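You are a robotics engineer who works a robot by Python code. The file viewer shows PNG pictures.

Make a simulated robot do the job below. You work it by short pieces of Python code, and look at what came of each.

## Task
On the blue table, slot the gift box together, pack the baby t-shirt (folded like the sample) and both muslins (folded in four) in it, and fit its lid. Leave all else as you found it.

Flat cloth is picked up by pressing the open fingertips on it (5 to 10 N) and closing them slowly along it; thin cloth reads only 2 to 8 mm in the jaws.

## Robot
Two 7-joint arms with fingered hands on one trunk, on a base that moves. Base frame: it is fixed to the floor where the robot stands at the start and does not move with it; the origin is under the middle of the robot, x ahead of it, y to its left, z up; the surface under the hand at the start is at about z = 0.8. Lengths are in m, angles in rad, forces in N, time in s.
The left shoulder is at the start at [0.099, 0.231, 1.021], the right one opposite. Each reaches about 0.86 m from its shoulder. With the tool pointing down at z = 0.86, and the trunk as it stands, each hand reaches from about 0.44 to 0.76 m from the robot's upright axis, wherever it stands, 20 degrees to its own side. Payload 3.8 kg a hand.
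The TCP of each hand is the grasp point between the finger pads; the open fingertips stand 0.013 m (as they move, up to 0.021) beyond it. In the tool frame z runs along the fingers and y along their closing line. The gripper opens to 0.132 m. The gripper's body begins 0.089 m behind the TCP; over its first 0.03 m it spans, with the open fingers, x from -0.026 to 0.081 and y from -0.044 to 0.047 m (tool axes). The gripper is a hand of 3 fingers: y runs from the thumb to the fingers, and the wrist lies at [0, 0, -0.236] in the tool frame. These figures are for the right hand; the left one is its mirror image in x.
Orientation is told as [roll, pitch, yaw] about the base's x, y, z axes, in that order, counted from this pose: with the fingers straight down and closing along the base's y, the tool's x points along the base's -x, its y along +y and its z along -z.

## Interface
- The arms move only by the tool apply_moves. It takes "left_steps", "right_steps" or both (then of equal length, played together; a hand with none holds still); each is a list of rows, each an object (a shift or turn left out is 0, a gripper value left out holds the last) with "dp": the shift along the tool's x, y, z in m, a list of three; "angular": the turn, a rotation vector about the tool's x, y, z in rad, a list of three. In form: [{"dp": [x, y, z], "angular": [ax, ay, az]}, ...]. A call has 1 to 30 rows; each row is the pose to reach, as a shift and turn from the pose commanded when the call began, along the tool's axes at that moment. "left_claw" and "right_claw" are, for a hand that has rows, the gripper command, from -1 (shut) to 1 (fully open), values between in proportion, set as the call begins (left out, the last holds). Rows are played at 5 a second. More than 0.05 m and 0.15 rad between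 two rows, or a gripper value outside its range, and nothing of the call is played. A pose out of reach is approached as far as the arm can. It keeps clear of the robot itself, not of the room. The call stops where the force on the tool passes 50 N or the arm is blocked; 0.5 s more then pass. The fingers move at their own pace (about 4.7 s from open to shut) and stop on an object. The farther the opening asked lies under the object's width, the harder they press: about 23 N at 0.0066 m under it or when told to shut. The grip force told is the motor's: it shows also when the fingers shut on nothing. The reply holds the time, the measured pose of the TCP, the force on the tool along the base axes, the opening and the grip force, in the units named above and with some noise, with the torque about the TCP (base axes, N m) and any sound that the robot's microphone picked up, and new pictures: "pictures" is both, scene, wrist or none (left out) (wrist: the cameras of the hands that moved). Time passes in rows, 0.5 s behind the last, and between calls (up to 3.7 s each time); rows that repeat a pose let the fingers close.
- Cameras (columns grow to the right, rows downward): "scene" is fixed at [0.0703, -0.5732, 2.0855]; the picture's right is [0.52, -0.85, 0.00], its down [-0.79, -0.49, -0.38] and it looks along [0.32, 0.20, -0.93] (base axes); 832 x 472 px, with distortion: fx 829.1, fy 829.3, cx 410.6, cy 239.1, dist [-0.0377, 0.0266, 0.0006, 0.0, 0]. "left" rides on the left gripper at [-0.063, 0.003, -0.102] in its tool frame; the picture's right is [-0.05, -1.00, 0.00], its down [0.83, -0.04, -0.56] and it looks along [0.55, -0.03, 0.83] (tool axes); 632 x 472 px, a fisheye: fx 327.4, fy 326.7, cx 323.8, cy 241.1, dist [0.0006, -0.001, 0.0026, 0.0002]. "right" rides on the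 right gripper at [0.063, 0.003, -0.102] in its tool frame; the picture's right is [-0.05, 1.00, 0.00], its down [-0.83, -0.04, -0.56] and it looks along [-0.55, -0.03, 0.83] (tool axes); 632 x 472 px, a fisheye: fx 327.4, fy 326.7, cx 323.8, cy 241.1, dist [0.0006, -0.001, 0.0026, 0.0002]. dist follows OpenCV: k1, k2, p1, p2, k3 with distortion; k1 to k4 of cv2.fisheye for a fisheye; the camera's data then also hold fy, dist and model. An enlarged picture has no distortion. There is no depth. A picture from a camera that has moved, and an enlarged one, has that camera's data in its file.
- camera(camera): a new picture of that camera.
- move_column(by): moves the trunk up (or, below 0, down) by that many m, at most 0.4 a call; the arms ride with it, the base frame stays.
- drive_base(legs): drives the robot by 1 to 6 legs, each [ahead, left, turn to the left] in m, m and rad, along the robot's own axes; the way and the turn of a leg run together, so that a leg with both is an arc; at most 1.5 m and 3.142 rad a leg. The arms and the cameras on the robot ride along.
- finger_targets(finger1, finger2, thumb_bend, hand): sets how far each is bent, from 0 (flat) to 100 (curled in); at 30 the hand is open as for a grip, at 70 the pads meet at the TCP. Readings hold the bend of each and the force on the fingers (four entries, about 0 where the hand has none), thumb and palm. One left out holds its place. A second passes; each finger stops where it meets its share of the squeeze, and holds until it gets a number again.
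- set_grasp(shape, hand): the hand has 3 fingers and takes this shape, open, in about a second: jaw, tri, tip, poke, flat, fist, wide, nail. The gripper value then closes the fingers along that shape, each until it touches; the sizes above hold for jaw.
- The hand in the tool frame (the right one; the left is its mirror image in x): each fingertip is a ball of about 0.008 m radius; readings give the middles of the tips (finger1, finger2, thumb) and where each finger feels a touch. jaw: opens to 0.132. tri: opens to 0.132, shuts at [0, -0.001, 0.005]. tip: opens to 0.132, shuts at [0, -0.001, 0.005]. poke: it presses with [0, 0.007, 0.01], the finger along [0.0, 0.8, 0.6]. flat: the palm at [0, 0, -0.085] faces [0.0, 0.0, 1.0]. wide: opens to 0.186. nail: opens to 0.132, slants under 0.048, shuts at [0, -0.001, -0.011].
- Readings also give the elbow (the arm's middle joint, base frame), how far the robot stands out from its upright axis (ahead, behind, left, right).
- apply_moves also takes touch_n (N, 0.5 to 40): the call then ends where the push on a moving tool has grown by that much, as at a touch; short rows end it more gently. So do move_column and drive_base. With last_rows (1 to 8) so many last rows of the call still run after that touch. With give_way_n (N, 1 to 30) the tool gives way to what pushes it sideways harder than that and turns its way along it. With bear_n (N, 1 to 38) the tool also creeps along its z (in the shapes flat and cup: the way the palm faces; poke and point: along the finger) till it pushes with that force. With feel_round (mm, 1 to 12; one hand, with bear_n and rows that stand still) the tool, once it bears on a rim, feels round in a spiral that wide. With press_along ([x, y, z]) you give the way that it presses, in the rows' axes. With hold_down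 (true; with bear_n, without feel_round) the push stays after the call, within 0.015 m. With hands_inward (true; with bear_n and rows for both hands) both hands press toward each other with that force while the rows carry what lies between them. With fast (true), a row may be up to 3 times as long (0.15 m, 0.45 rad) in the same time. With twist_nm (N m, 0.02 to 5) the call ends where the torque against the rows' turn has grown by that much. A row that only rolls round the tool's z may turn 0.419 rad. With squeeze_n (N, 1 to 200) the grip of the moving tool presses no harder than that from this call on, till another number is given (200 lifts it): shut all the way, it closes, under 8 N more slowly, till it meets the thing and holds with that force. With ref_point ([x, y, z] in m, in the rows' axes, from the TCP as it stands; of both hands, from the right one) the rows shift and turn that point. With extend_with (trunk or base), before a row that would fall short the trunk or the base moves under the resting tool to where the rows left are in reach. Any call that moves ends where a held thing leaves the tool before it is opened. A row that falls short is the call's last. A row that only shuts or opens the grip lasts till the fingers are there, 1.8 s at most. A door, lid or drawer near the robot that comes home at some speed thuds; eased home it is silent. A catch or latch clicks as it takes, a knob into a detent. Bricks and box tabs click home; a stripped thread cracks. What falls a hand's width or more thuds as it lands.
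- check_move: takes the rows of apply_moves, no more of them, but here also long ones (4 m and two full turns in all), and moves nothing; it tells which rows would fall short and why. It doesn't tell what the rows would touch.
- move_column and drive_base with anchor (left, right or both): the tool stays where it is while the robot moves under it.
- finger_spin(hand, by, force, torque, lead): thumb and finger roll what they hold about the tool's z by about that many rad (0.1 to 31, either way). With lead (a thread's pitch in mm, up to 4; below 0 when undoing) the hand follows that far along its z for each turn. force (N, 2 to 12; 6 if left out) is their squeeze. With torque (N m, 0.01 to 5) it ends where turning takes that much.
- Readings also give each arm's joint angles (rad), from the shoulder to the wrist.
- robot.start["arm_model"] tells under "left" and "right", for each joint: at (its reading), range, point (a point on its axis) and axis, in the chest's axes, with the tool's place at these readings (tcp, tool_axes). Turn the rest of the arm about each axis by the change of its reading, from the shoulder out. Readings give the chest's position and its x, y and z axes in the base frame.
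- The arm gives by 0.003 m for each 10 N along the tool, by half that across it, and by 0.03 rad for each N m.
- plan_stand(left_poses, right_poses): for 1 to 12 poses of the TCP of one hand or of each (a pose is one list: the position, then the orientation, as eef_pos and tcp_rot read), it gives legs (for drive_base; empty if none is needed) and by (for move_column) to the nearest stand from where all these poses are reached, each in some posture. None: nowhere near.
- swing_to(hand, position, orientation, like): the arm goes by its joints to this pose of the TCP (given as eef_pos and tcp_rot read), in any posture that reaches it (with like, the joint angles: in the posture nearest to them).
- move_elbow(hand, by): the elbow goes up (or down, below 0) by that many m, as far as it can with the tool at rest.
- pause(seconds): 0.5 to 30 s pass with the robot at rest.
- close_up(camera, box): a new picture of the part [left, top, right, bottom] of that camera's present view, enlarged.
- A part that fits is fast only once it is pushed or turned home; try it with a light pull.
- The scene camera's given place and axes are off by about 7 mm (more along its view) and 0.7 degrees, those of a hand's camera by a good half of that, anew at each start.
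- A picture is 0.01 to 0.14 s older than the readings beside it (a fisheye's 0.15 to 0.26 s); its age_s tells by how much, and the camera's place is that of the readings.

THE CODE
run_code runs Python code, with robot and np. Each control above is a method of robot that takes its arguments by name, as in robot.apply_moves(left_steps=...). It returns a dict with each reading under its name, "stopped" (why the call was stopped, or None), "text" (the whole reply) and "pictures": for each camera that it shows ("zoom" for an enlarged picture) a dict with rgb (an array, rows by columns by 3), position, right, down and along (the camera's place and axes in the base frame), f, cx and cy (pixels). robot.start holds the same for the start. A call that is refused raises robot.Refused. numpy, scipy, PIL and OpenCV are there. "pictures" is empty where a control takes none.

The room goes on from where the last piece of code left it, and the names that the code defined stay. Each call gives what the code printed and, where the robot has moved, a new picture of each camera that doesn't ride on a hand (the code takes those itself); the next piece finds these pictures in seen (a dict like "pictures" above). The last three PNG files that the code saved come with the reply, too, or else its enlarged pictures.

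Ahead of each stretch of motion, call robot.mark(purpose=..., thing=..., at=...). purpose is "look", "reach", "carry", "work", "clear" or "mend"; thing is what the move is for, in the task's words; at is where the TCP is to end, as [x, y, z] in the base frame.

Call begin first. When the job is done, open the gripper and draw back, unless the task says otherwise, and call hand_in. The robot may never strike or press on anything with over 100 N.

Request:
begin()

```text
The code runs in /workdir/runs/start0.
t: 0.0
left_eef_pos: [0.3671, -0.0559, 1.0312]
left_tcp_rot: [-0.004, -0.001, -0.002]
left_force: [0.0, 0.0, 0.0]
left_torque: [0.0, 0.0, 0.0]
left_finger_gap: 0.132
left_grip_force: 0.0
left_shape: jaw
left_bend: [30.0, 30.0, 30.0]
left_finger forces: [0.1, 0.0, 0.1, 0.1, 0.0, 0.1]
left_fingertips: [[-0.0124, 0.0738, 0.0053], [0.0121, 0.0734, 0.004], [0.0004, -0.0757, 0.004]]
left_joint angles: [2.691, 0.682, -1.271, 1.656, -0.96, 1.719, 0.075]
left_elbow: [0.3651, 0.2378, 1.205]
right_eef_pos: [0.276, -0.3987, 1.0016]
right_tcp_rot: [0.002, -0.002, 0.003]
right_force: [0.0, 0.0, 0.0]
right_torque: [0.0, 0.0, 0.0]
right_finger_gap: 0.132
right_grip_force: 0.0
right_shape: jaw
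right_bend: [30.0, 30.0, 30.0]
right_finger forces: [0.0, 0.1, 0.1, 0.0, 0.0, 0.0]
right_fingertips: [[0.012, 0.0744, 0.0046], [-0.0126, 0.0739, 0.0052], [-0.0005, -0.0753, 0.0043]]
right_joint angles: [-1.073, 1.59, 2.248, 2.145, -0.948, 1.934, 2.227]
right_elbow: [0.046, -0.5462, 1.115]
trunk travel left (down, up): [-0.304, 0.178]
robot x, y, heading: [-0.0011, -0.0018, 0.001]
stands out: [0.46, 0.29, 0.31, 0.62]
chest position: [0.0545, -0.0001, 1.0053]
chest axes: [[0.8455, 0.0, -0.534], [0.0, 1.0, 0.0], [0.534, 0.0, 0.8455]]
at 0 s; pictures: scene
```

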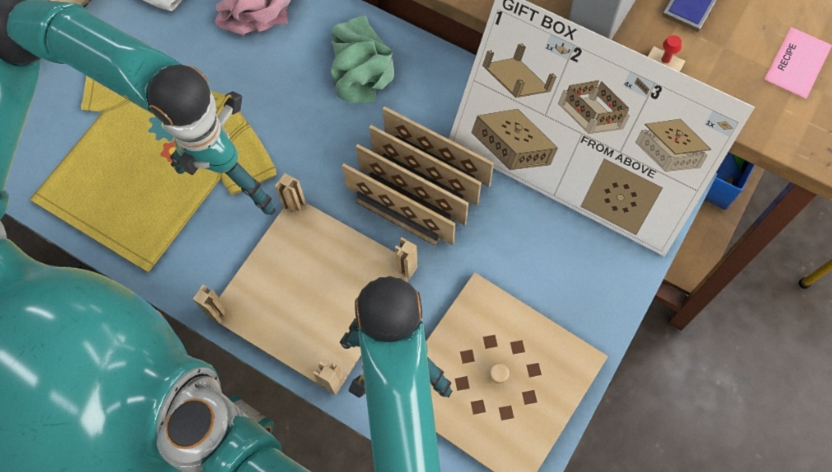

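```python
from PIL import Image
import cv2, json
print(robot.start.keys())
print(robot.start['arm_model'])
def save(p,name):
    Image.fromarray(p['rgb']).save(name)
r=robot.close_up(camera='scene',box=[440,0,770,260]); save(r['pictures']['zoom'],'a.png')
print({k:v for k,v in r['pictures']['zoom'].items() if k!='rgb'}, r['pictures']['zoom']['rgb'].shape)
r=robot.camera(camera='left'); save(r['pictures']['left'],'b.png')
print({k:v for k,v in r['pictures']['left'].items() if k!='rgb'})
r=robot.camera(camera='right'); save(r['pictures']['right'],'c.png')
```

```text
dict_keys(['stopped', 'text', 't', 'left_eef_pos', 'left_tcp_rot', 'left_force', 'left_torque', 'left_finger_gap', 'left_grip_force', 'left_shape', 'left_bend', 'left_finger forces', 'left_fingertips', 'left_joint angles', 'left_elbow', 'right_eef_pos', 'right_tcp_rot', 'right_force', 'right_torque', 'right_finger_gap', 'right_grip_force', 'right_shape', 'right_bend', 'right_finger forces', 'right_fingertips', 'right_joint angles', 'right_elbow', 'trunk travel left (down, up)', 'robot x, y, heading', 'stands out', 'chest position', 'chest axes', 'pictures', 'arm_model'])
{'left': {'at': [2.69182, 0.68207, -1.2713, 1.65667, -0.96045, 1.7195, 0.07487], 'range': [[-1.15192, 2.96706], [-0.40143, 2.56563], [-2.56563, 2.56563], [0.03491, 2.51327], [-2.86234, 2.86234], [-2.00713, 2.00713], [-3.00197, 3.00197]], 'point': [[0.02, 0.1739, 0.0], [0.0289, 0.2314, 0.037], [0.0679, 0.242, 0.1249], [0.1556, 0.2377, 0.3349], [0.1534, 0.1446, 0.3705], [0.1241, -0.0549, 0.3884], [0.1535, -0.0551, 0.3419]], 'axis': [[0.0, -0.9553, -0.2955], [-0.9006, -0.1285, 0.4153], [-0.4034, -0.1092, -0.9085], [0.9083, -0.1681, -0.3831], [0.1451, 0.9855, -0.0884], [0.8421, -0.0761, 0.5339], [-0.5352, 0.0043, 0.8447]], 'slides': [False, False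, False, False, False, False, False], 'tcp': [0.2506, -0.0559, 0.1887], 'tool_axes': [[-0.8447, 0.0013, -0.5352], [0.0034, 1.0, -0.003], [0.5352, -0.0043, -0.8447]]}, 'right': {'at': [-1.07268, 1.58982, 2.24868, 2.14501, -0.94754, 1.9347, 2.22669], 'range': [[-1.15192, 2.96706], [-0.40143, 2.56563], [-2.56563, 2.56563], [0.03491, 2.51327], [-2.86234, 2.86234], [-2.00713, 2.00713], [-3.00197, 3.00197]], 'point': [[0.02, -0.1739, 0.0], [0.0021, -0.2398, 0.0102], [-0.0215, -0.3323, 0.0254], [-0.0658, -0.5465, 0.0885], [-0.0249, -0.5148, 0.1737], [0.0626, -0.399, 0.3147], [0.0921, -0.3989, 0.2683]], 'axis': [[0.0, -0.9553, 0.2955], [-0.4778, 0.2596, 0.8392], [-0.2435, -0.957, 0.1574], [-0.9015, 0.2832, 0.3273], [0.4327, 0.5721, 0.6968], [-0.518, 0.7903, -0.3272], [0.5356, 0.0014, -0.8445]], 'slides': [False, False, False, False, False, False, False], 'tcp': [0.1892, -0.3987, 0.1151], 'tool_axes': [[-0.8445, -0.0035, -0.5356], [-0.0037, 1.0, -0.0007], [0.5356, 0.0014, -0.8445]]}}
{'position': array([ 0.0703, -0.5732,  2.0855]), 'right': array([ 0.5248, -0.8512,  0.    ]), 'down': array([-0.7889, -0.4864, -0.3755]), 'along': array([ 0.3196,  0.1971, -0.9268]), 'f': 1497.0, 'cx': 62.0, 'cy': 435.7, 'age_s': 0.074} (474, 832, 3)
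{'position': array([ 0.4288, -0.0526,  1.1343]), 'right': array([ 0.0493, -0.9988,  0.0047]), 'down': array([-0.8311, -0.0385,  0.5548]), 'along': array([-0.5539, -0.0313, -0.832 ]), 'f': 327.4, 'cx': 323.8, 'cy': 241.1, 'fy': 326.7, 'dist': array([ 0.0006, -0.001 ,  0.0026,  0.0002]), 'model': 'fisheye', 'age_s': 0.229}
at 0 s; pictures: a.png, b.png, c.png
```

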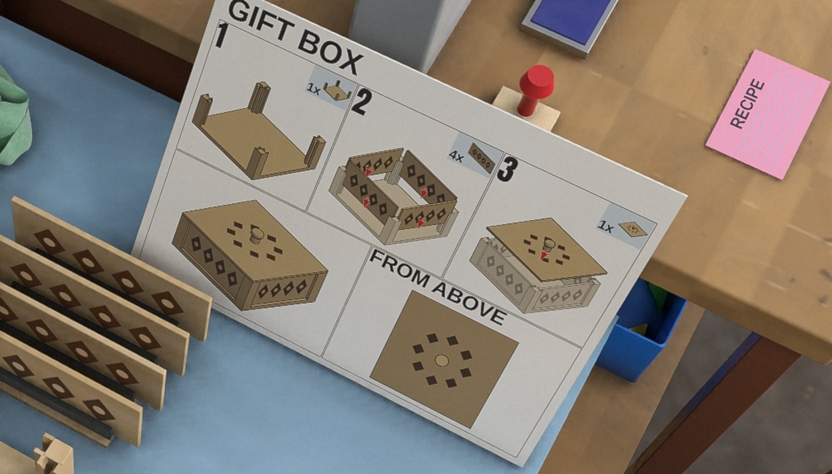

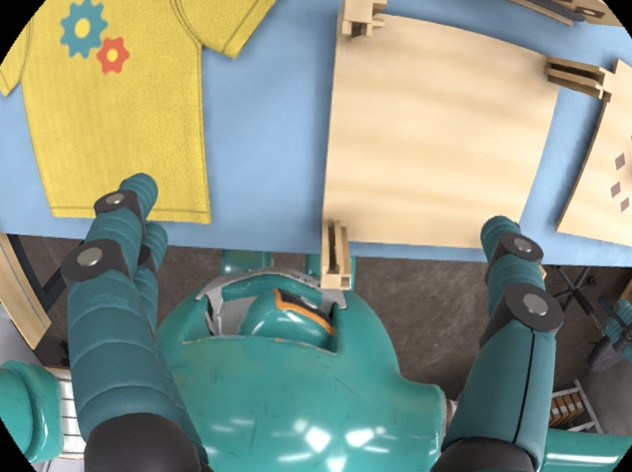

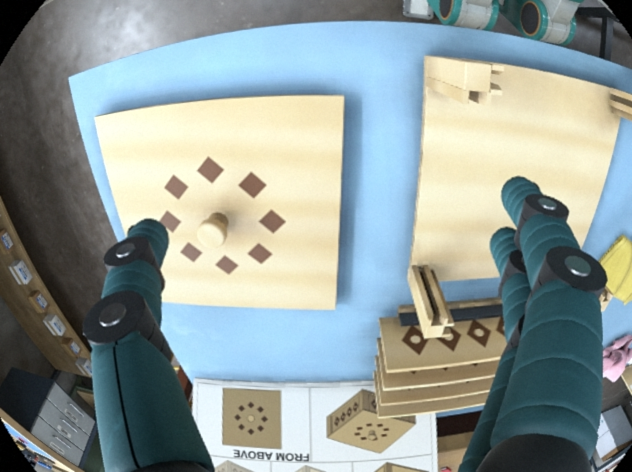

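```python
r=robot.close_up(camera='scene',box=[540,30,690,145]); save(r['pictures']['zoom'],'a.png')
r=robot.close_up(camera='scene',box=[180,150,450,400]); save(r['pictures']['zoom'],'b.png')
r=robot.close_up(camera='scene',box=[0,0,420,280]); save(r['pictures']['zoom'],'c.png')
```

```text
at 0 s; pictures: a.png, b.png, c.png
```

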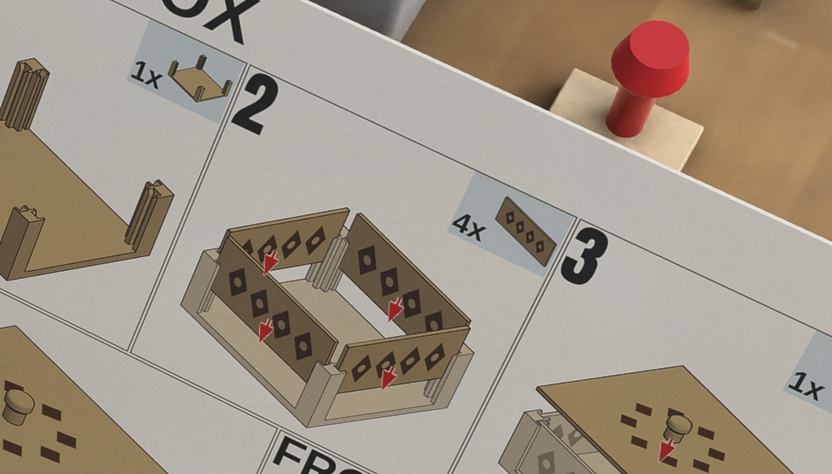

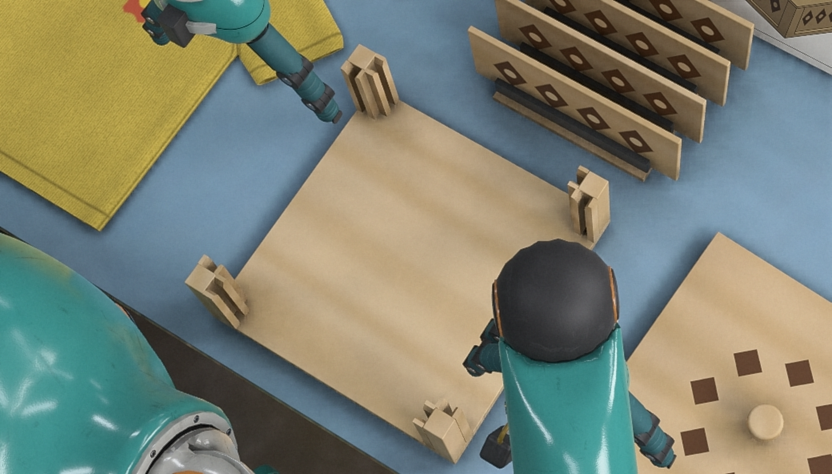

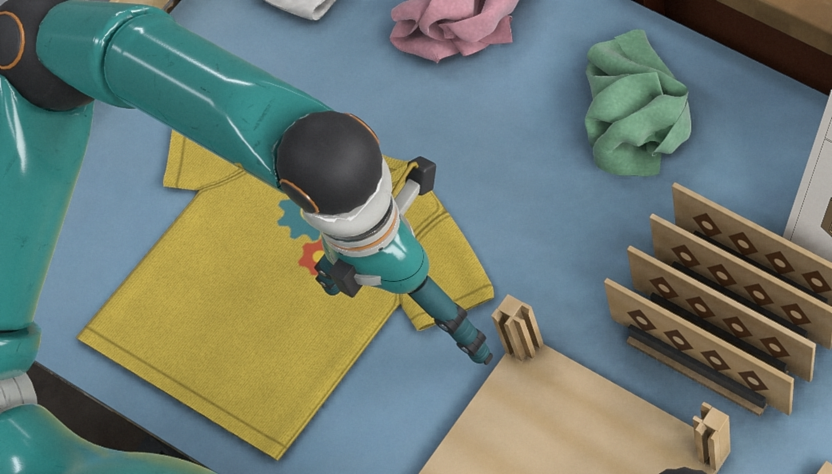

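```python
from scipy.spatial.transform import Rotation as Rot
SD=np.array([-0.0377,0.0266,0.0006,0.0,0])
def Kof(p): return np.array([[p['f'],0,p['cx']],[0,p.get('fy',p['f']),p['cy']],[0,0,1.]])
def Rof(p): return np.array([p['right'],p['down'],p['along']])
def ray(p,uv):
    uv=np.array(uv,float).reshape(-1,1,2)
    if p.get('model')=='fisheye':
        n=cv2.fisheye.undistortPoints(uv,Kof(p),np.array(p['dist']))
    elif 'dist' in p and p['dist'] is not None:
        n=cv2.undistortPoints(uv,Kof(p),np.array(p['dist']))
    else:
        n=cv2.undistortPoints(uv,Kof(p),None)
    n=n.reshape(-1,2); d=np.c_[n,np.ones(len(n))]@Rof(p)
    return d/np.linalg.norm(d,axis=1,keepdims=True)
def unp(p,uv,z):
    d=ray(p,uv); o=np.array(p['position'])
    t=(np.array(z)-o[2])/d[:,2]
    return o+d*t[:,None]
def proj(p,X):
    X=np.array(X,float).reshape(-1,3)
    c=(X-np.array(p['position']))@Rof(p).T
    if p.get('model')=='fisheye':
        r=np.hypot(c[:,0],c[:,1]); th=np.arctan2(r,c[:,2]); k=p['dist']
        thd=th*(1+k[0]*th**2+k[1]*th**4+k[2]*th**6+k[3]*th**8)
        s=thd/np.maximum(r,1e-9)
        return np.c_[p['f']*c[:,0]*s+p['cx'],p.get('fy',p['f'])*c[:,1]*s+p['cy']]
    x=c[:,0]/c[:,2]; y=c[:,1]/c[:,2]
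    if 'dist' in p and p['dist'] is not None:
        k1,k2,p1,p2,k3=p['dist']; r2=x*x+y*y
        f=1+k1*r2+k2*r2**2+k3*r2**3
        x,y=x*f+2*p1*x*y+p2*(r2+2*x*x), y*f+p1*(r2+2*y*y)+2*p2*x*y
    return np.c_[p['f']*x+p['cx'],p.get('fy',p['f'])*y+p['cy']]
def tri(obs):
    A=np.zeros((3,3));b=np.zeros(3);L=[]
    for p,uv in obs:
        d=ray(p,uv)[0];o=np.array(p['position']);M=np.eye(3)-np.outer(d,d);A+=M;b+=M@o;L.append((M,o))
    X=np.linalg.solve(A,b)
    return X,[float(np.linalg.norm(M@(X-o))) for M,o in L]
def ortho(p,xr,yr,z,res=0.001,grid=0.05,name=None):
    # up = +x, left = +y
    xs=np.arange(xr[1],xr[0],-res); ys=np.arange(yr[1],yr[0],-res)
    Y,X=np.meshgrid(ys,xs)
    uv=proj(p,np.c_[X.ravel(),Y.ravel(),np.full(X.size,z)]).astype(np.float32)
    im=cv2.remap(p['rgb'],uv[:,0].reshape(X.shape),uv[:,1].reshape(X.shape),cv2.INTER_CUBIC)
    im=np.ascontiguousarray(im)
    if grid:
        ov=im.copy()
        for x in np.arange(np.ceil(xr[0]/grid)*grid,xr[1],grid):
            r=int(round((xr[1]-x)/res)); cv2.line(ov,(0,r),(im.shape[1],r),(255,255,255),1)
        for y in np.arange(np.ceil(yr[0]/grid)*grid,yr[1],grid):
            c=int(round((yr[1]-y)/res)); cv2.line(ov,(c,0),(c,im.shape[0]),(255,255,255),1)
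        im=cv2.addWeighted(im,0.75,ov,0.25,0)
        for x in np.arange(np.ceil(xr[0]/grid)*grid,xr[1],grid):
            r=int(round((xr[1]-x)/res)); cv2.putText(im,'%.2f'%x,(0,r-1),cv2.FONT_HERSHEY_SIMPLEX,0.38,(255,0,0),1)
        for y in np.arange(np.ceil(yr[0]/grid)*grid,yr[1],grid):
            c=int(round((yr[1]-y)/res)); cv2.putText(im,'%.2f'%y,(c+1,10),cv2.FONT_HERSHEY_SIMPLEX,0.38,(255,0,0),1)
    if name: Image.fromarray(im).save(name)
    return im
np.set_printoptions(precision=4,suppress=True)
S0=robot.camera(camera='scene')['pictures']['scene']
L0=robot.camera(camera='left')['pictures']['left']
R0=robot.camera(camera='right')['pictures']['right']
for p in (S0,L0,R0): print({k:v for k,v in p.items() if k!='rgb'})
ortho(S0,(0.1,0.95),(-0.75,0.65),0.8,res=0.0012,grid=0.1,name='a.png')
ortho(L0,(0.1,0.95),(-0.75,0.65),0.8,res=0.0012,grid=0.1,name='b.png')
ortho(R0,(0.1,0.95),(-0.75,0.65),0.8,res=0.0012,grid=0.1,name='c.png')
```

```text
{'position': array([ 0.0703, -0.5732,  2.0855]), 'right': array([ 0.5248, -0.8512,  0.    ]), 'down': array([-0.7889, -0.4864, -0.3755]), 'along': array([ 0.3196,  0.1971, -0.9268]), 'f': 829.1, 'cx': 410.6, 'cy': 239.1, 'fy': 829.3, 'dist': array([-0.0377,  0.0266,  0.0006,  0.    ,  0.    ]), 'model': 'radial', 'age_s': 0.074}
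{'position': array([ 0.4288, -0.0526,  1.1343]), 'right': array([ 0.0493, -0.9988,  0.0047]), 'down': array([-0.8311, -0.0385,  0.5548]), 'along': array([-0.5539, -0.0313, -0.832 ]), 'f': 327.4, 'cx': 323.8, 'cy': 241.1, 'fy': 326.7, 'dist': array([ 0.0006, -0.001 ,  0.0026,  0.0002]), 'model': 'fisheye', 'age_s': 0.229}
{'position': array([ 0.2127, -0.3962,  1.1043]), 'right': array([0.0498, 0.9987, 0.0008]), 'down': array([ 0.8301, -0.0418,  0.5561]), 'along': array([ 0.5554, -0.027 , -0.8311]), 'f': 327.4, 'cx': 323.8, 'cy': 241.1, 'fy': 326.7, 'dist': array([ 0.0006, -0.001 ,  0.0026,  0.0002]), 'model': 'fisheye', 'age_s': 0.19}
at 0 s; pictures: a.png, b.png, c.png
```

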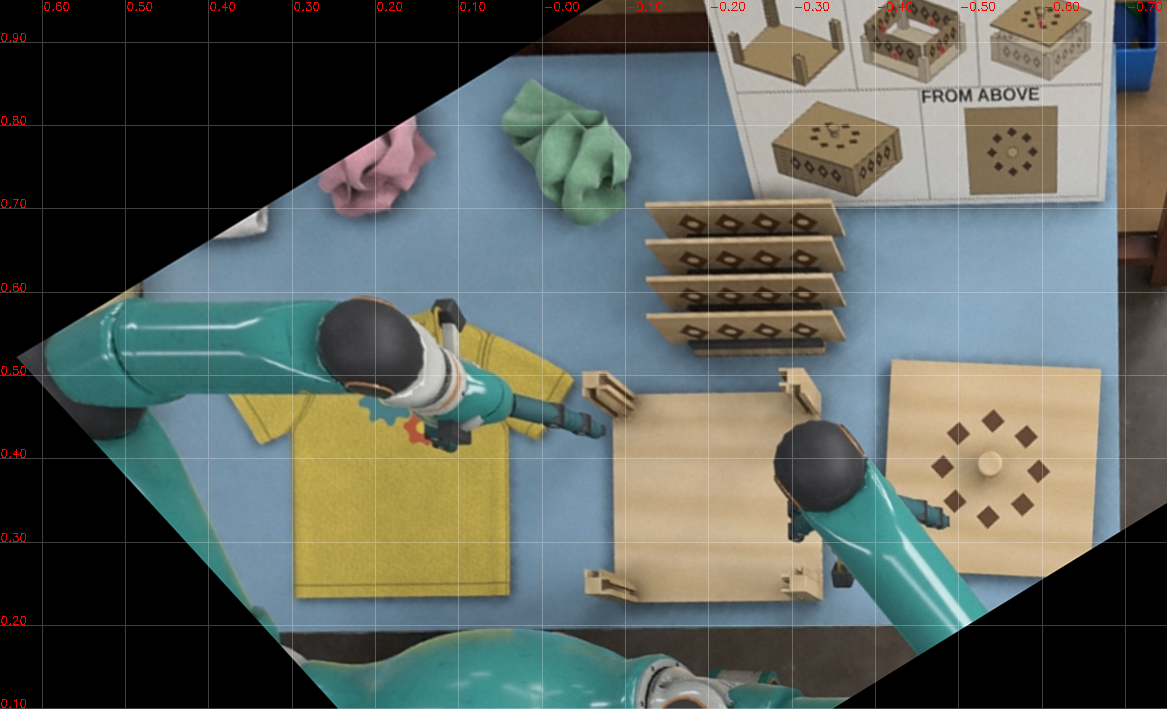

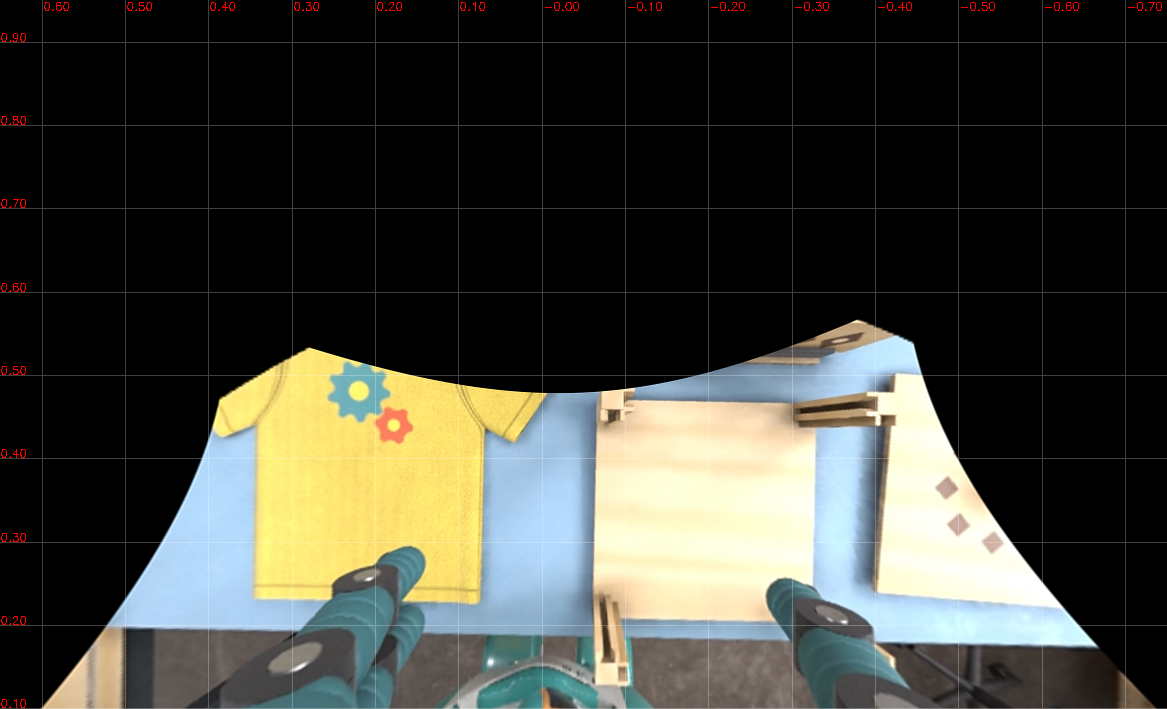

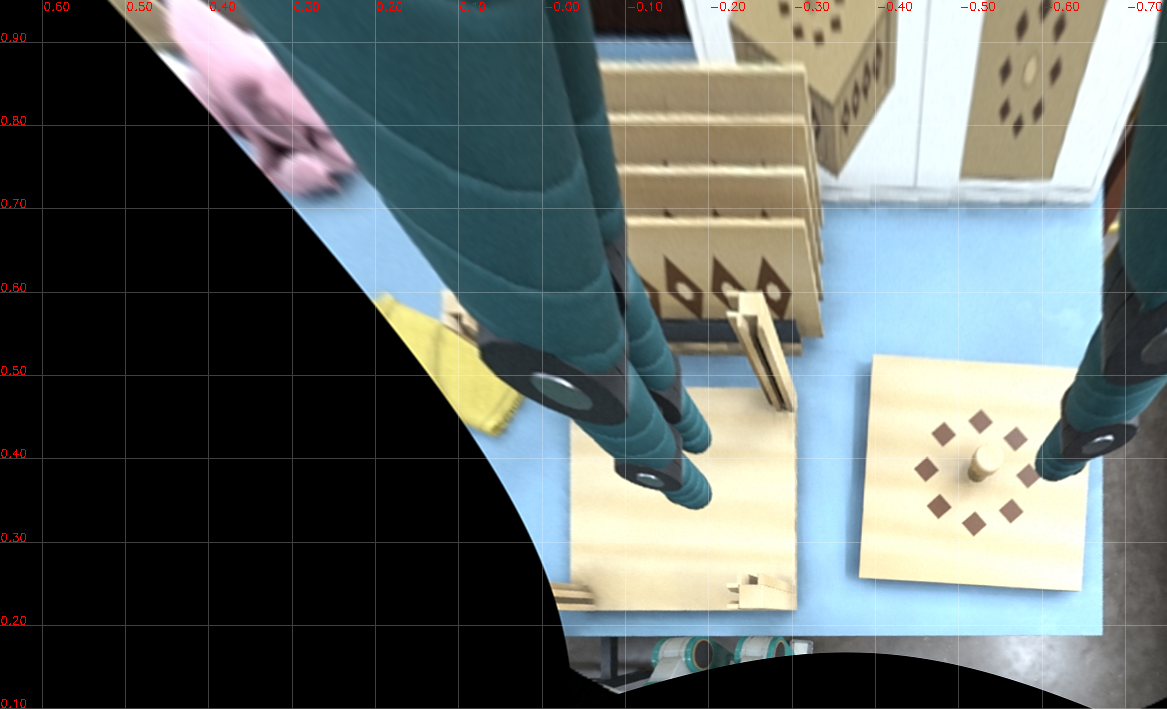

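```python
def zoom(cam,box,name=None):
    r=robot.close_up(camera=cam,box=[int(round(b)) for b in box]); p=r['pictures']['zoom']
    if name: save(p,name)
    return p
def zc(cam,c,w,name=None):
    W,H=(832,472) if cam=='scene' else (632,472)
    h=w*H/W
    l=min(max(c[0]-w/2,0),W-w); t=min(max(c[1]-h/2,0),H-h)
    return zoom(cam,[l,t,l+w,t+h],name)
Za=zc('left',(360,45),130,'a.png')
Zb=zc('right',(460,80),130,'b.png')
Zc=zc('right',(430,310),150,'c.png')
print({k:v for k,v in Za.items() if k!='rgb'},Za['rgb'].shape)
```

```text
{'position': array([ 0.4288, -0.0526,  1.1343]), 'right': array([ 0.0493, -0.9988,  0.0047]), 'down': array([-0.8311, -0.0385,  0.5548]), 'along': array([-0.5539, -0.0313, -0.832 ]), 'f': 1249.6, 'cx': 135.5, 'cy': 1204.4, 'age_s': 0.229} (632, 632, 3)
at 0 s; pictures: a.png, b.png, c.png
```

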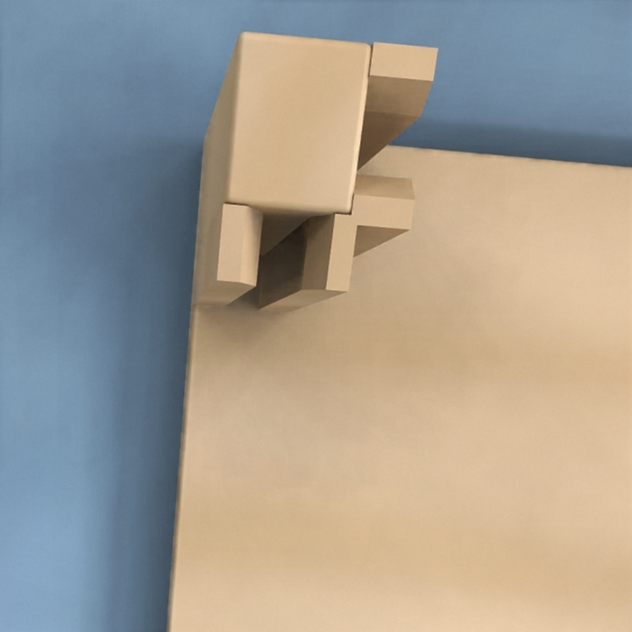

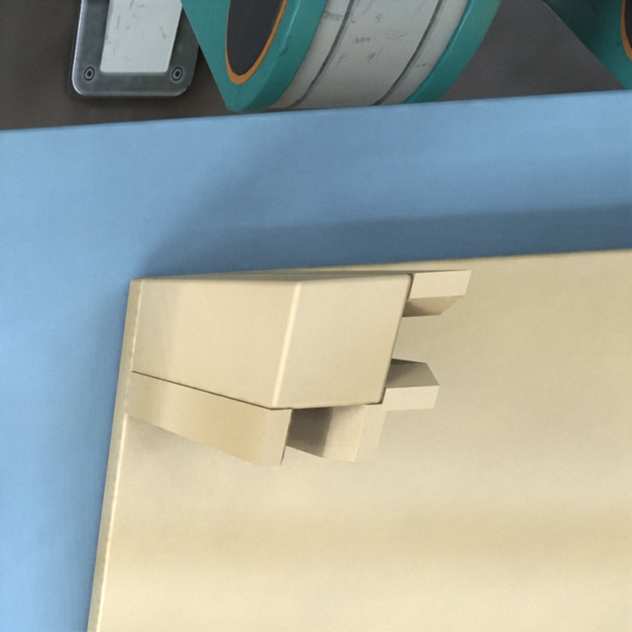

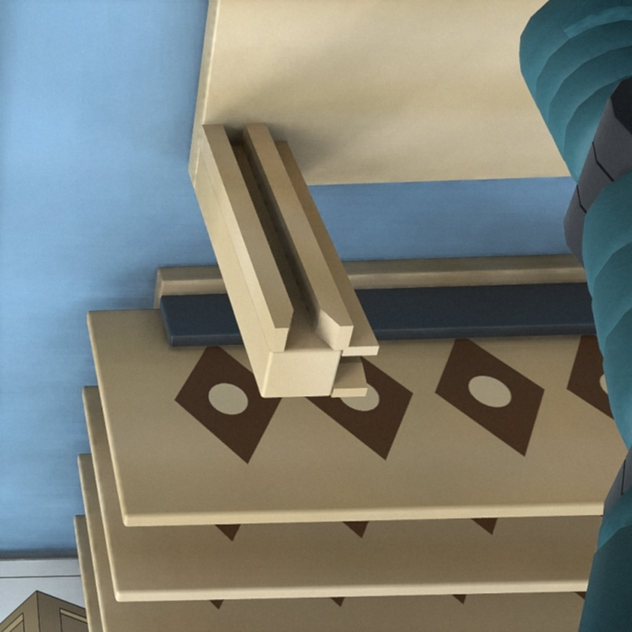

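```python
Zd=zc('left',(575,70),110,'a.png')
Ze=zc('left',(335,255),110,'b.png')
Zf=zc('right',(600,100),80,'c.png')
```

```text
at 0 s; pictures: a.png, b.png, c.png
```

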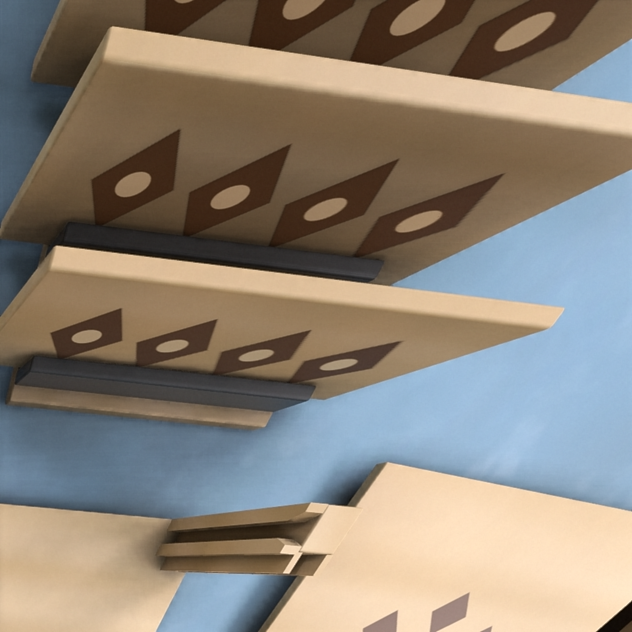

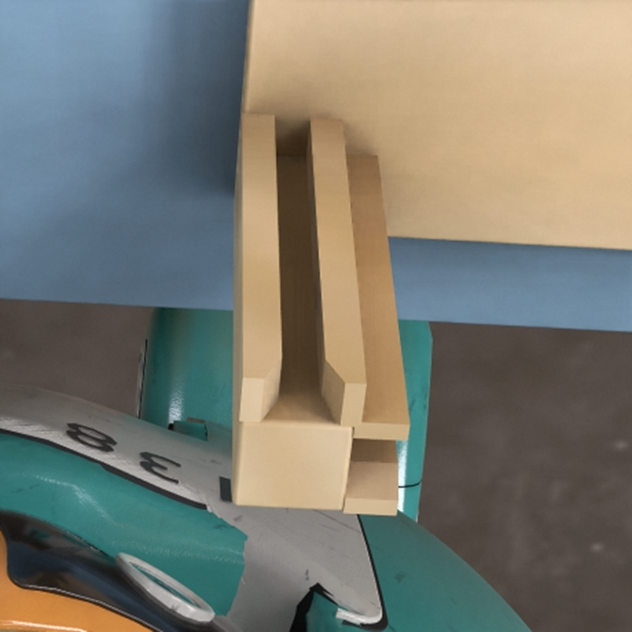

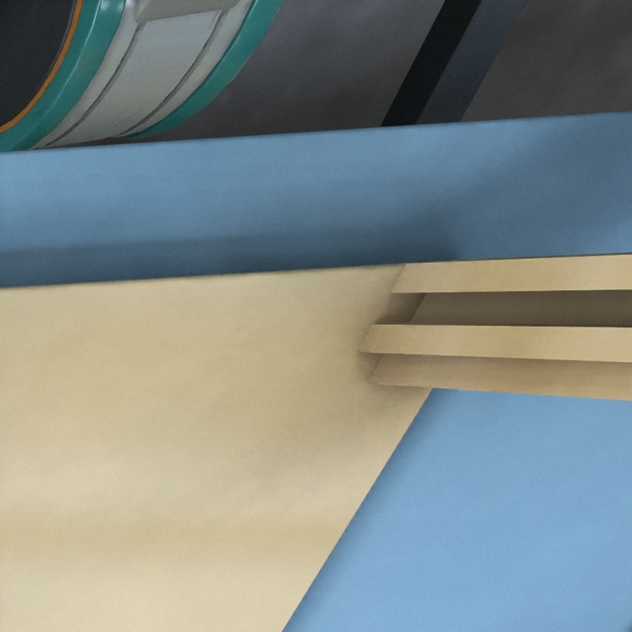

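```python
Sa=zc('scene',(345,225),190,'a.png')
Sb=zc('scene',(270,340),200,'b.png')
Sc=zc('scene',(418,175),250,'c.png')
```

```text
at 0 s; pictures: a.png, b.png, c.png
```

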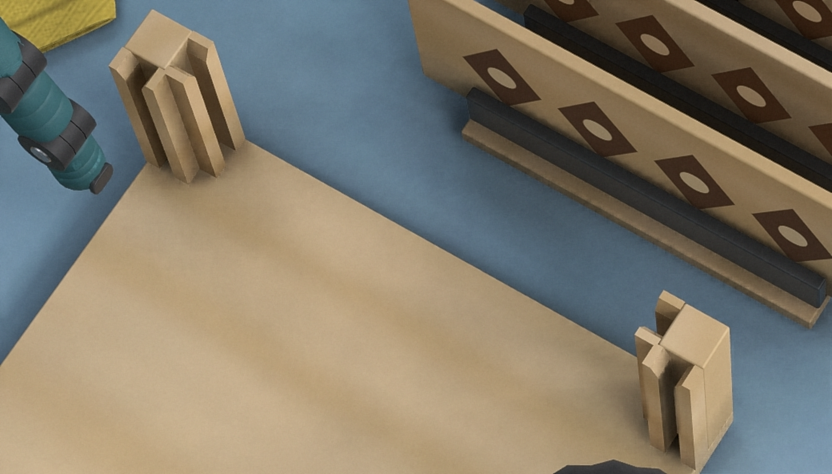

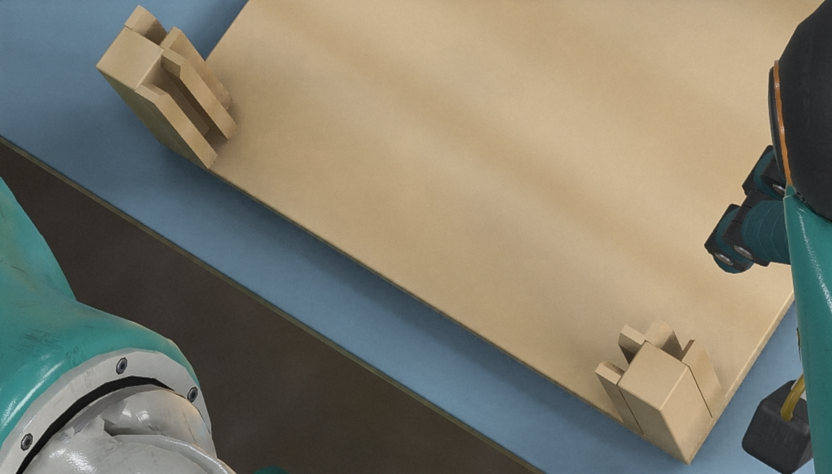

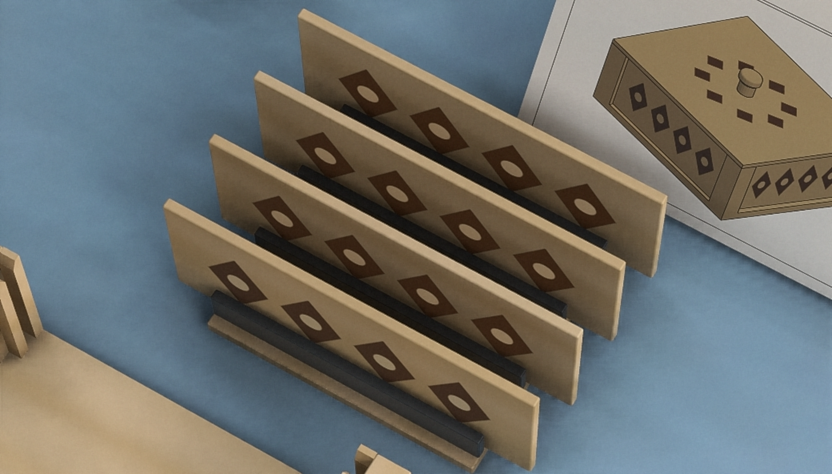

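```python
Sd=zc('scene',(505,370),330,'a.png')
Zg=zc('right',(220,200),290,'b.png')
Zh=zc('right',(440,370),170,'c.png')
for nm,h in (('left',robot.start),('right',robot.start)):
    pos=np.array(h[nm+'_eef_pos']); 
    tips=np.array(h[nm+'_fingertips'])*np.array([-1,1,-1])+pos
    print(nm,tips, proj(Sa,tips), proj(Sb,tips), proj(Sd,tips))
```

```text
left [[ 0.3795  0.0179  1.0259]
 [ 0.355   0.0175  1.0272]
 [ 0.3667 -0.1316  1.0272]] [[-328.5975 -105.8483]
 [-374.699   -50.8811]
 [  16.3806  138.7565]] [[  23.173  -564.2967]
 [ -20.4371 -512.3   ]
 [ 349.5081 -332.9107]] [[-413.499  -324.2776]
 [-439.9136 -292.7833]
 [-215.8384 -184.1275]]
right [[ 0.264  -0.3243  0.997 ]
 [ 0.2886 -0.3248  0.9964]
 [ 0.2765 -0.474   0.9973]] [[346.6258 735.0619]
 [392.1092 670.9864]
 [782.1784 953.5762]] [[ 661.9063  231.1695]
 [ 704.9318  170.5568]
 [1073.9211  437.875 ]] [[-26.6193 157.5349]
 [ -0.5589 120.8219]
 [222.9373 282.7361]]
at 0 s; pictures: a.png, b.png, c.png
```

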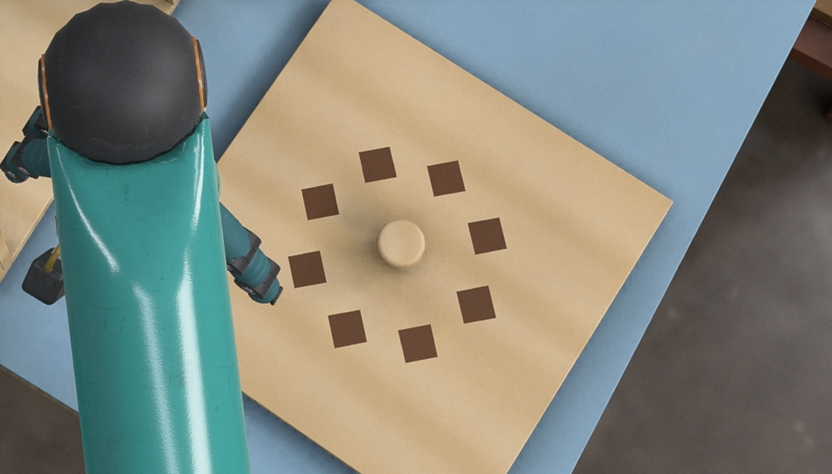

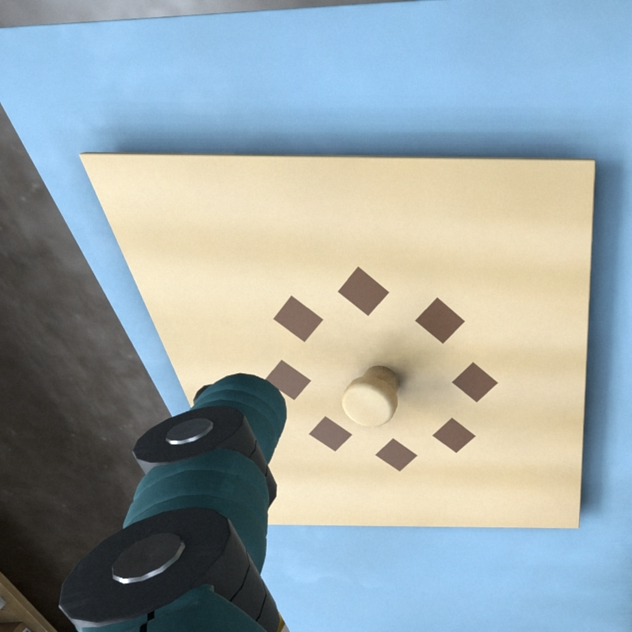

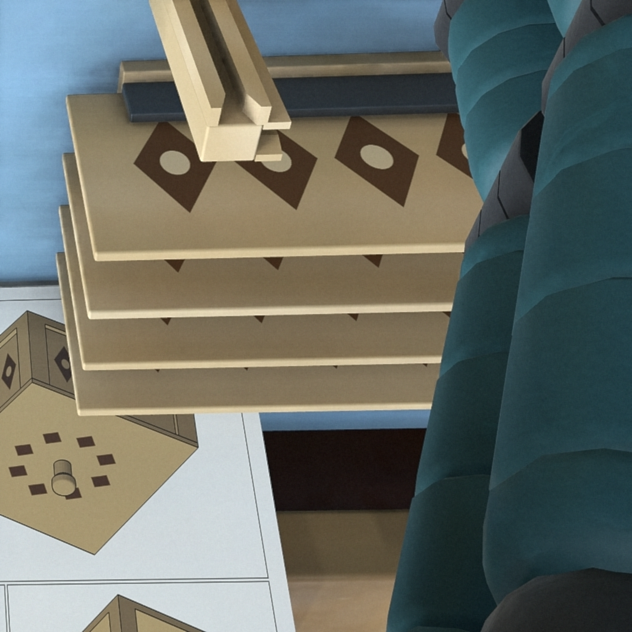

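```python
from scipy.optimize import least_squares
def corr(p,x):
    # x: position shift (cam axes) and rotation (cam axes)
    q=dict(p); R=Rof(p)
    q['position']=np.array(p['position'])+R.T@x[:3]
    R2=Rot.from_rotvec(x[3:6]).as_matrix()@R
    q['right'],q['down'],q['along']=R2
    return q
# box model: cx,cy,yaw,half outer a, core c, ztop
def boxpt(b,sx,sy,ix,iy,z=None):
    cx,cy,yaw,a,c,zt=b[:6]
    # ix,iy: +1/-1 corner of the core in world direction
    lx=sx*(a-c/2)+ix*c/2; ly=sy*(a-c/2)+iy*c/2
    return np.array([cx+np.cos(yaw)*lx-np.sin(yaw)*ly, cy+np.sin(yaw)*lx+np.cos(yaw)*ly, zt if z is None else z])
O=[(1,1),(1,-1),(-1,-1),(-1,1)]
boxobs=[('L',Za,(1,1),[(240,32),(372,43),(352,214),(225,204)]),
('S',Sa,(1,1),[(153,9),(191,31),(163,68),(125,46)]),
('S',Sa,(1,-1),[(686,304),(730,328),(703,367),(660,343)]),
('S',Sb,(-1,1),[(125,27),(163,49),(135,89),(97,67)]),
('S',Sb,(-1,-1),[(646,341),(689,366),(660,409),(617,385)]),
('R',Zb,(-1,-1),[(384,404),(274,408),(298,281),(412,274)]),
('R',Zc,(1,-1),[(331,396),(262,397),(271,351),(340,350)]),
('L',Ze,(-1,1),[(240,421),(352,427),(344,509),(234,504)]),
('L',Zd,(1,-1),[(328,505),(361,507),(332,555),(301,553)])]
free={
'lidFL':[('R',Zg,(579,527)),('L',Zd,(386,463)),('S',Sd,(339,-9))],
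'd0':[('R',Zg,(363.5,291)),('S',Sd,(347,329))],
'd1':[('R',Zg,(440,320)),('S',Sd,(307,269.5))],
'd2':[('R',Zg,(475,382.5)),('S',Sd,(320.5,201.5))],
'd3':[('R',Zg,(454,435)),('S',Sd,(377.5,164.5))],
'd4':[('R',Zg,(396,455)),('S',Sd,(446.5,178.5))],
'd5':[('R',Zg,(330,433.5)),('S',Sd,(487.5,235.5))],
'd7':[('R',Zg,(298,318.5)),('S',Sd,(418,343.5))],
'knob':[('R',Zg,(367,404)),('S',Sd,(402,242.5))],
'p1c1':[('L',Zd,(86.5,337)),('S',Sc,(238,283))],
'p1c2':[('L',Zd,(172,346)),('S',Sc,(311,322.5)),('R',Zc,(488,392))],
'p1c3':[('L',Zd,(256,355.5)),('S',Sc,(385,362.5))],
'p1c4':[('L',Zd,(338.5,364.5)),('S',Sc,(459.5,403)),('R',Zc,(229,399))],
'p2c1':[('L',Zd,(133,184.5)),('S',Sc,(282,219))],
'p2c4':[('L',Zd,(419,221)),('S',Sc,(502,336.5))],
'p1R':[('L',Zd,(555,318)),('S',Sc,(537,401)),('R',Zc,(124,521))],
'p1L':[('L',Zd,(52,257)),('S',Sc,(166.5,202.5))],
'p2L':[('L',Zd,(106,45)),('S',Sc,(212,138.5))],
'p2R':[('S',Sc,(581,331)),('R',Zh,(90,314))],
'p3R':[('S',Sc,(624,265)),('R',Zh,(84,366))],
'p4R':[('S',Sc,(666,199)),('R',Zh,(79,412))],
'p1Rb':[('S',Sc,(530,469)),('R',Zc,(88,311))],
'baseNRtop':[('S',Sb,(689,459)),('R',Zb,(141,280))],
}
del free['lidFL'][2]
tipobs=[('S',Sa,np.array([0.3667,-0.1316,1.0272]),(82,166)),('S',Sd,np.array([0.2765,-0.474,0.9973]),(264,289)),('S',Sb,np.array([0.264,-0.3243,0.997]),(731,251))]
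names=list(free)
x0=np.r_[np.zeros(18),[0.35,-0.19,0,0.127,0.02,0.88],np.concatenate([tri([(p,uv) for _,p,uv in free[n]])[0] for n in names])]
def res(x):
    C={'S':x[:6],'L':x[6:12],'R':x[12:18]}; b=x[18:24]; r=[]
    r+=list(C['S']/np.r_[.007,.007,.012,[.012]*3]); r+=list(C['L']/np.r_[[.004]*3,[.008]*3]); r+=list(C['R']/np.r_[[.004]*3,[.008]*3])
    for c,p,s,uvs in boxobs:
        q=corr(p,C[c]); X=[boxpt(b,*s,*o) for o in O]
        r+=list(((proj(q,X)-np.array(uvs))/1.5).ravel())
    for i,n in enumerate(names):
        X=x[24+3*i:27+3*i]
        for c,p,uv in free[n]: r+=list((proj(corr(p,C[c]),X)[0]-uv)/1.5)
    for c,p,X,uv in tipobs: r+=list((proj(corr(p,C[c]),X)[0]-uv)/10)
    return np.array(r)
sol=least_squares(res,x0,loss='soft_l1'); x=sol.x
print(sol.cost, np.round(res(x),1))
print('S',x[:6],'\nL',x[6:12],'\nR',x[12:18],'\nbox',x[18:24])
for i,n in enumerate(names): print(n,x[24+3*i:27+3*i])
CAL={'scene':x[:6].copy(),'left':x[6:12].copy(),'right':x[12:18].copy()}
cov=np.linalg.inv(sol.jac.T@sol.jac); print(np.sqrt(np.diag(cov))[:24])
```

```text
21.89819335888479 [-0.4 -0.  -0.2 -0.3  1.3 -1.8  0.2 -0.  -0.1  0.9 -1.5  1.2 -0.4  0.1
  0.3 -0.2  1.  -0.1  0.1  0.2  0.1  1.2 -1.2 -0.4  0.4 -1.1 -0.7 -0.6
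  1.2 -0.2  1.2  0.8 -0.7  0.3 -0.1 -0.8 -0.  -0.5  0.2  1.  -0.6  0.7
 -0.1 -1.1  1.1  0.3  0.   0.8 -1.2 -0.7 -0.2 -0.5 -0.2  0.2  0.3  0.9
  0.2 -0.7 -2.  -1.5 -0.3 -0.2  0.6  0.3  0.6  0.5 -0.6 -0.1 -0.3  0.5
 -0.2  0.6  1.1 -0.1  0.7 -0.   0.6 -0.5 -1.3  0.3 -0.   0.4 -0.3  0.1
  1.5  1.  -0.1 -0.2 -2.1 -0.9 -0.2  0.6 -0.2  0.1 -0.  -0.1  0.  -0.1
  0.   0.   0.   0.  -0.1 -0.1 -0.  -0.1  0.   0.   0.   0.  -0.1 -0.1
 -0.  -0.1  0.1  0.1  0.   0.2 -0.  -0.   0.  -0.   0.2  0.2  0.   0.3
  0.  -0.  -0.   0.   0.4 -0.1  0.2 -0.2  0.3 -0.6 -0.   0.   0.  -0.
 -0.1  0.1 -0.4 -0.4 -0.4  0.1  0.   0.   0.  -0.   0.   0.1  0.1 -0.3
  0.3 -0.2  0.2  0.6  0.5 -0.5 -0.   0.   0.  -0.  -0.  -0.1 -0.1  0.2
 -0.  -0.  -0.  -0.  -0.3 -0.1 -0.3 -0.  -0.3 -0.2 -0.3 -0.   0.4  0.2
  0.3  0.   0.   0.1  0.1  0.1 -0.1  0.1  0.4  0.   0.2 -0.1]
S [-0.0028 -0.0003 -0.002  -0.0037  0.0154 -0.021 ] 
L [ 0.0008 -0.0001 -0.0005  0.0068 -0.0118  0.0095] 
R [-0.0016  0.0003  0.0011 -0.0016  0.0078 -0.0007] 
box [ 0.3429 -0.19   -0.0048  0.1233  0.0181  0.9054]
lidFL [ 0.4999 -0.4007  0.8244]
d0 [ 0.3129 -0.5117  0.8245]
d1 [ 0.3321 -0.473   0.8244]
d2 [ 0.3735 -0.4591  0.8244]
d3 [ 0.4121 -0.4783  0.8242]
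d4 [ 0.426  -0.5194  0.8246]
d5 [ 0.4068 -0.5582  0.8243]
d7 [ 0.327  -0.5528  0.8244]
knob [ 0.3699 -0.5163  0.8502]
p1c1 [ 0.5243 -0.1784  0.8595]
p1c2 [ 0.5243 -0.221   0.8595]
p1c3 [ 0.5242 -0.2633  0.8593]
p1c4 [ 0.5238 -0.3053  0.8599]
p2c1 [ 0.5654 -0.1786  0.8595]
p2c4 [ 0.565  -0.3057  0.8597]
p1R [ 0.5278 -0.3455  0.8998]
p1L [ 0.5286 -0.1382  0.8995]
p2L [ 0.5693 -0.1386  0.8994]
p2R [ 0.5705 -0.345   0.8985]
p3R [ 0.6109 -0.3456  0.8991]
p4R [ 0.6521 -0.3459  0.8992]
p1Rb [ 0.5263 -0.3451  0.8175]
baseNRtop [ 0.219  -0.3148  0.8277]
[0.0046 0.0041 0.0085 0.0033 0.0039 0.0058 0.0027 0.0029 0.0024 0.004
 0.0043 0.0056 0.0024 0.0023 0.0028 0.0037 0.0059 0.0056 0.002  0.0021
 0.0061 0.001  0.0002 0.0036]
at 0 s; pictures: none, as the robot has not moved
```

```python
def C(p,cam): return corr(p,CAL[cam])
q=C(Za,'left')
print('far slot fins top',unp(q,[(372,43),(438,47),(433,81),(369,77),(356,196),(414,199),(411,228)],0.9054))
print('left slot fins top',unp(q,[(224,205),(253,206),(246,282),(217,279),(334,215),(347,291),(325,290)],0.9054))
q=C(Ze,'left')
print('NL fins bottom',unp(q,[(243,114),(275,115),(311,119),(343,121)],0.823))
print('NL fins top',unp(q,[(244,377),(265,378),(345,382),(366,383)],0.9054))
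for zz in (0.9,0.898,0.896,0.894): print(zz,unp(q,[(282,356),(326,360)],zz))
print('vertical tri', tri([(q,(243,114)),(C(Sb,'scene'),(207,168))]), tri([(q,(343,121)),(C(Sb,'scene'),(235,129))]))
R0m=np.diag([-1.,1,-1])
def rpy2R(r): return Rot.from_euler('xyz',r).as_matrix()@R0m
def R2rpy(R): return Rot.from_matrix(R@R0m.T).as_euler('xyz')
H=np.pi/2
for yw in (H,-H):
    poses=[[0.528,-0.242,0.885,0,0,yw],[0.652,-0.242,0.885,0,0,yw],[0.652,-0.242,0.99,0,0,yw],[0.457,-0.19,0.89,0,0,yw],[0.229,-0.19,0.89,0,0,yw],[0.229,-0.19,0.99,0,0,yw],[0.343,-0.076,0.89,0,0,0],[0.343,-0.304,0.89,0,0,0]]
    r=robot.plan_stand(right_poses=poses); print(r['text'])
    for p_ in poses:
        print(p_, robot.plan_stand(right_poses=[p_])['text'][:200])
```

```text
far slot fins top [[ 0.4669 -0.0853  0.9054]
 [ 0.4671 -0.0944  0.9054]
 [ 0.4636 -0.0944  0.9054]
 [ 0.4635 -0.0855  0.9054]
 [ 0.4507 -0.0858  0.9054]
 [ 0.4509 -0.0941  0.9054]
 [ 0.4476 -0.0943  0.9054]]
left slot fins top [[ 0.4484 -0.067   0.9054]
 [ 0.4486 -0.0711  0.9054]
 [ 0.4398 -0.0711  0.9054]
 [ 0.4398 -0.0668  0.9054]
 [ 0.4483 -0.0829  0.9054]
 [ 0.4397 -0.0862  0.9054]
 [ 0.4396 -0.0829  0.9054]]
NL fins bottom [[ 0.2473 -0.0664  0.823 ]
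 [ 0.2475 -0.0727  0.823 ]
 [ 0.247  -0.0798  0.823 ]
 [ 0.2469 -0.0861  0.823 ]]
NL fins top [[ 0.2474 -0.0661  0.9054]
 [ 0.2473 -0.0694  0.9054]
 [ 0.2473 -0.0821  0.9054]
 [ 0.2472 -0.0855  0.9054]]
0.9 [[ 0.2477 -0.0722  0.9   ]
 [ 0.2473 -0.0793  0.9   ]]
0.898 [[ 0.2462 -0.0724  0.898 ]
 [ 0.2457 -0.0796  0.898 ]]
0.896 [[ 0.2446 -0.0725  0.896 ]
 [ 0.2442 -0.0798  0.896 ]]
0.894 [[ 0.2431 -0.0727  0.894 ]
 [ 0.2426 -0.08    0.894 ]]
vertical tri (array([ 0.2231, -0.0717,  0.777 ]), [0.004060316321974713, 0.004060316321974737]) (array([ 0.2393, -0.0877,  0.8097]), [0.00030731862686732807, 0.0003073186268673617])
legs: [[0.0, 0.075, 0.0], [0.0, 0.0, 1.571]]
by: 0.1
[0.528, -0.242, 0.885, 0, 0, 1.5707963267948966] legs: []
by: 0.0
[0.652, -0.242, 0.885, 0, 0, 1.5707963267948966] legs: [[0.0, 0.0, 0.524]]
by: 0.0
[0.652, -0.242, 0.99, 0, 0, 1.5707963267948966] legs: [[0.075, 0.0, 0.0], [0.0, 0.0, 0.262]]
by: 0.1
[0.457, -0.19, 0.89, 0, 0, 1.5707963267948966] legs: []
by: 0.0
[0.229, -0.19, 0.89, 0, 0, 1.5707963267948966] legs: []
by: -0.1
[0.229, -0.19, 0.99, 0, 0, 1.5707963267948966] legs: []
by: 0.0
[0.343, -0.076, 0.89, 0, 0, 0] legs: []
by: 0.1
[0.343, -0.304, 0.89, 0, 0, 0] legs: []
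by: 0.0
legs: [[0.0, 0.075, 0.0], [0.0, 0.0, 1.571]]
by: 0.1
[0.528, -0.242, 0.885, 0, 0, -1.5707963267948966] legs: []
by: 0.0
[0.652, -0.242, 0.885, 0, 0, -1.5707963267948966] legs: [[0.0, 0.0, 0.524]]
by: 0.0
[0.652, -0.242, 0.99, 0, 0, -1.5707963267948966] legs: [[0.075, 0.0, 0.0], [0.0, 0.0, 0.262]]
by: 0.1
[0.457, -0.19, 0.89, 0, 0, -1.5707963267948966] legs: []
by: 0.0
[0.229, -0.19, 0.89, 0, 0, -1.5707963267948966] legs: [[-0.075, 0.0, 0.0]]
by: 0.0
[0.229, -0.19, 0.99, 0, 0, -1.5707963267948966] legs: []
by: 0.0
[0.343, -0.076, 0.89, 0, 0, 0] legs: []
by: 0.1
[0.343, -0.304, 0.89, 0, 0, 0] legs: []
by: 0.0
at 0 s; pictures: scene
```

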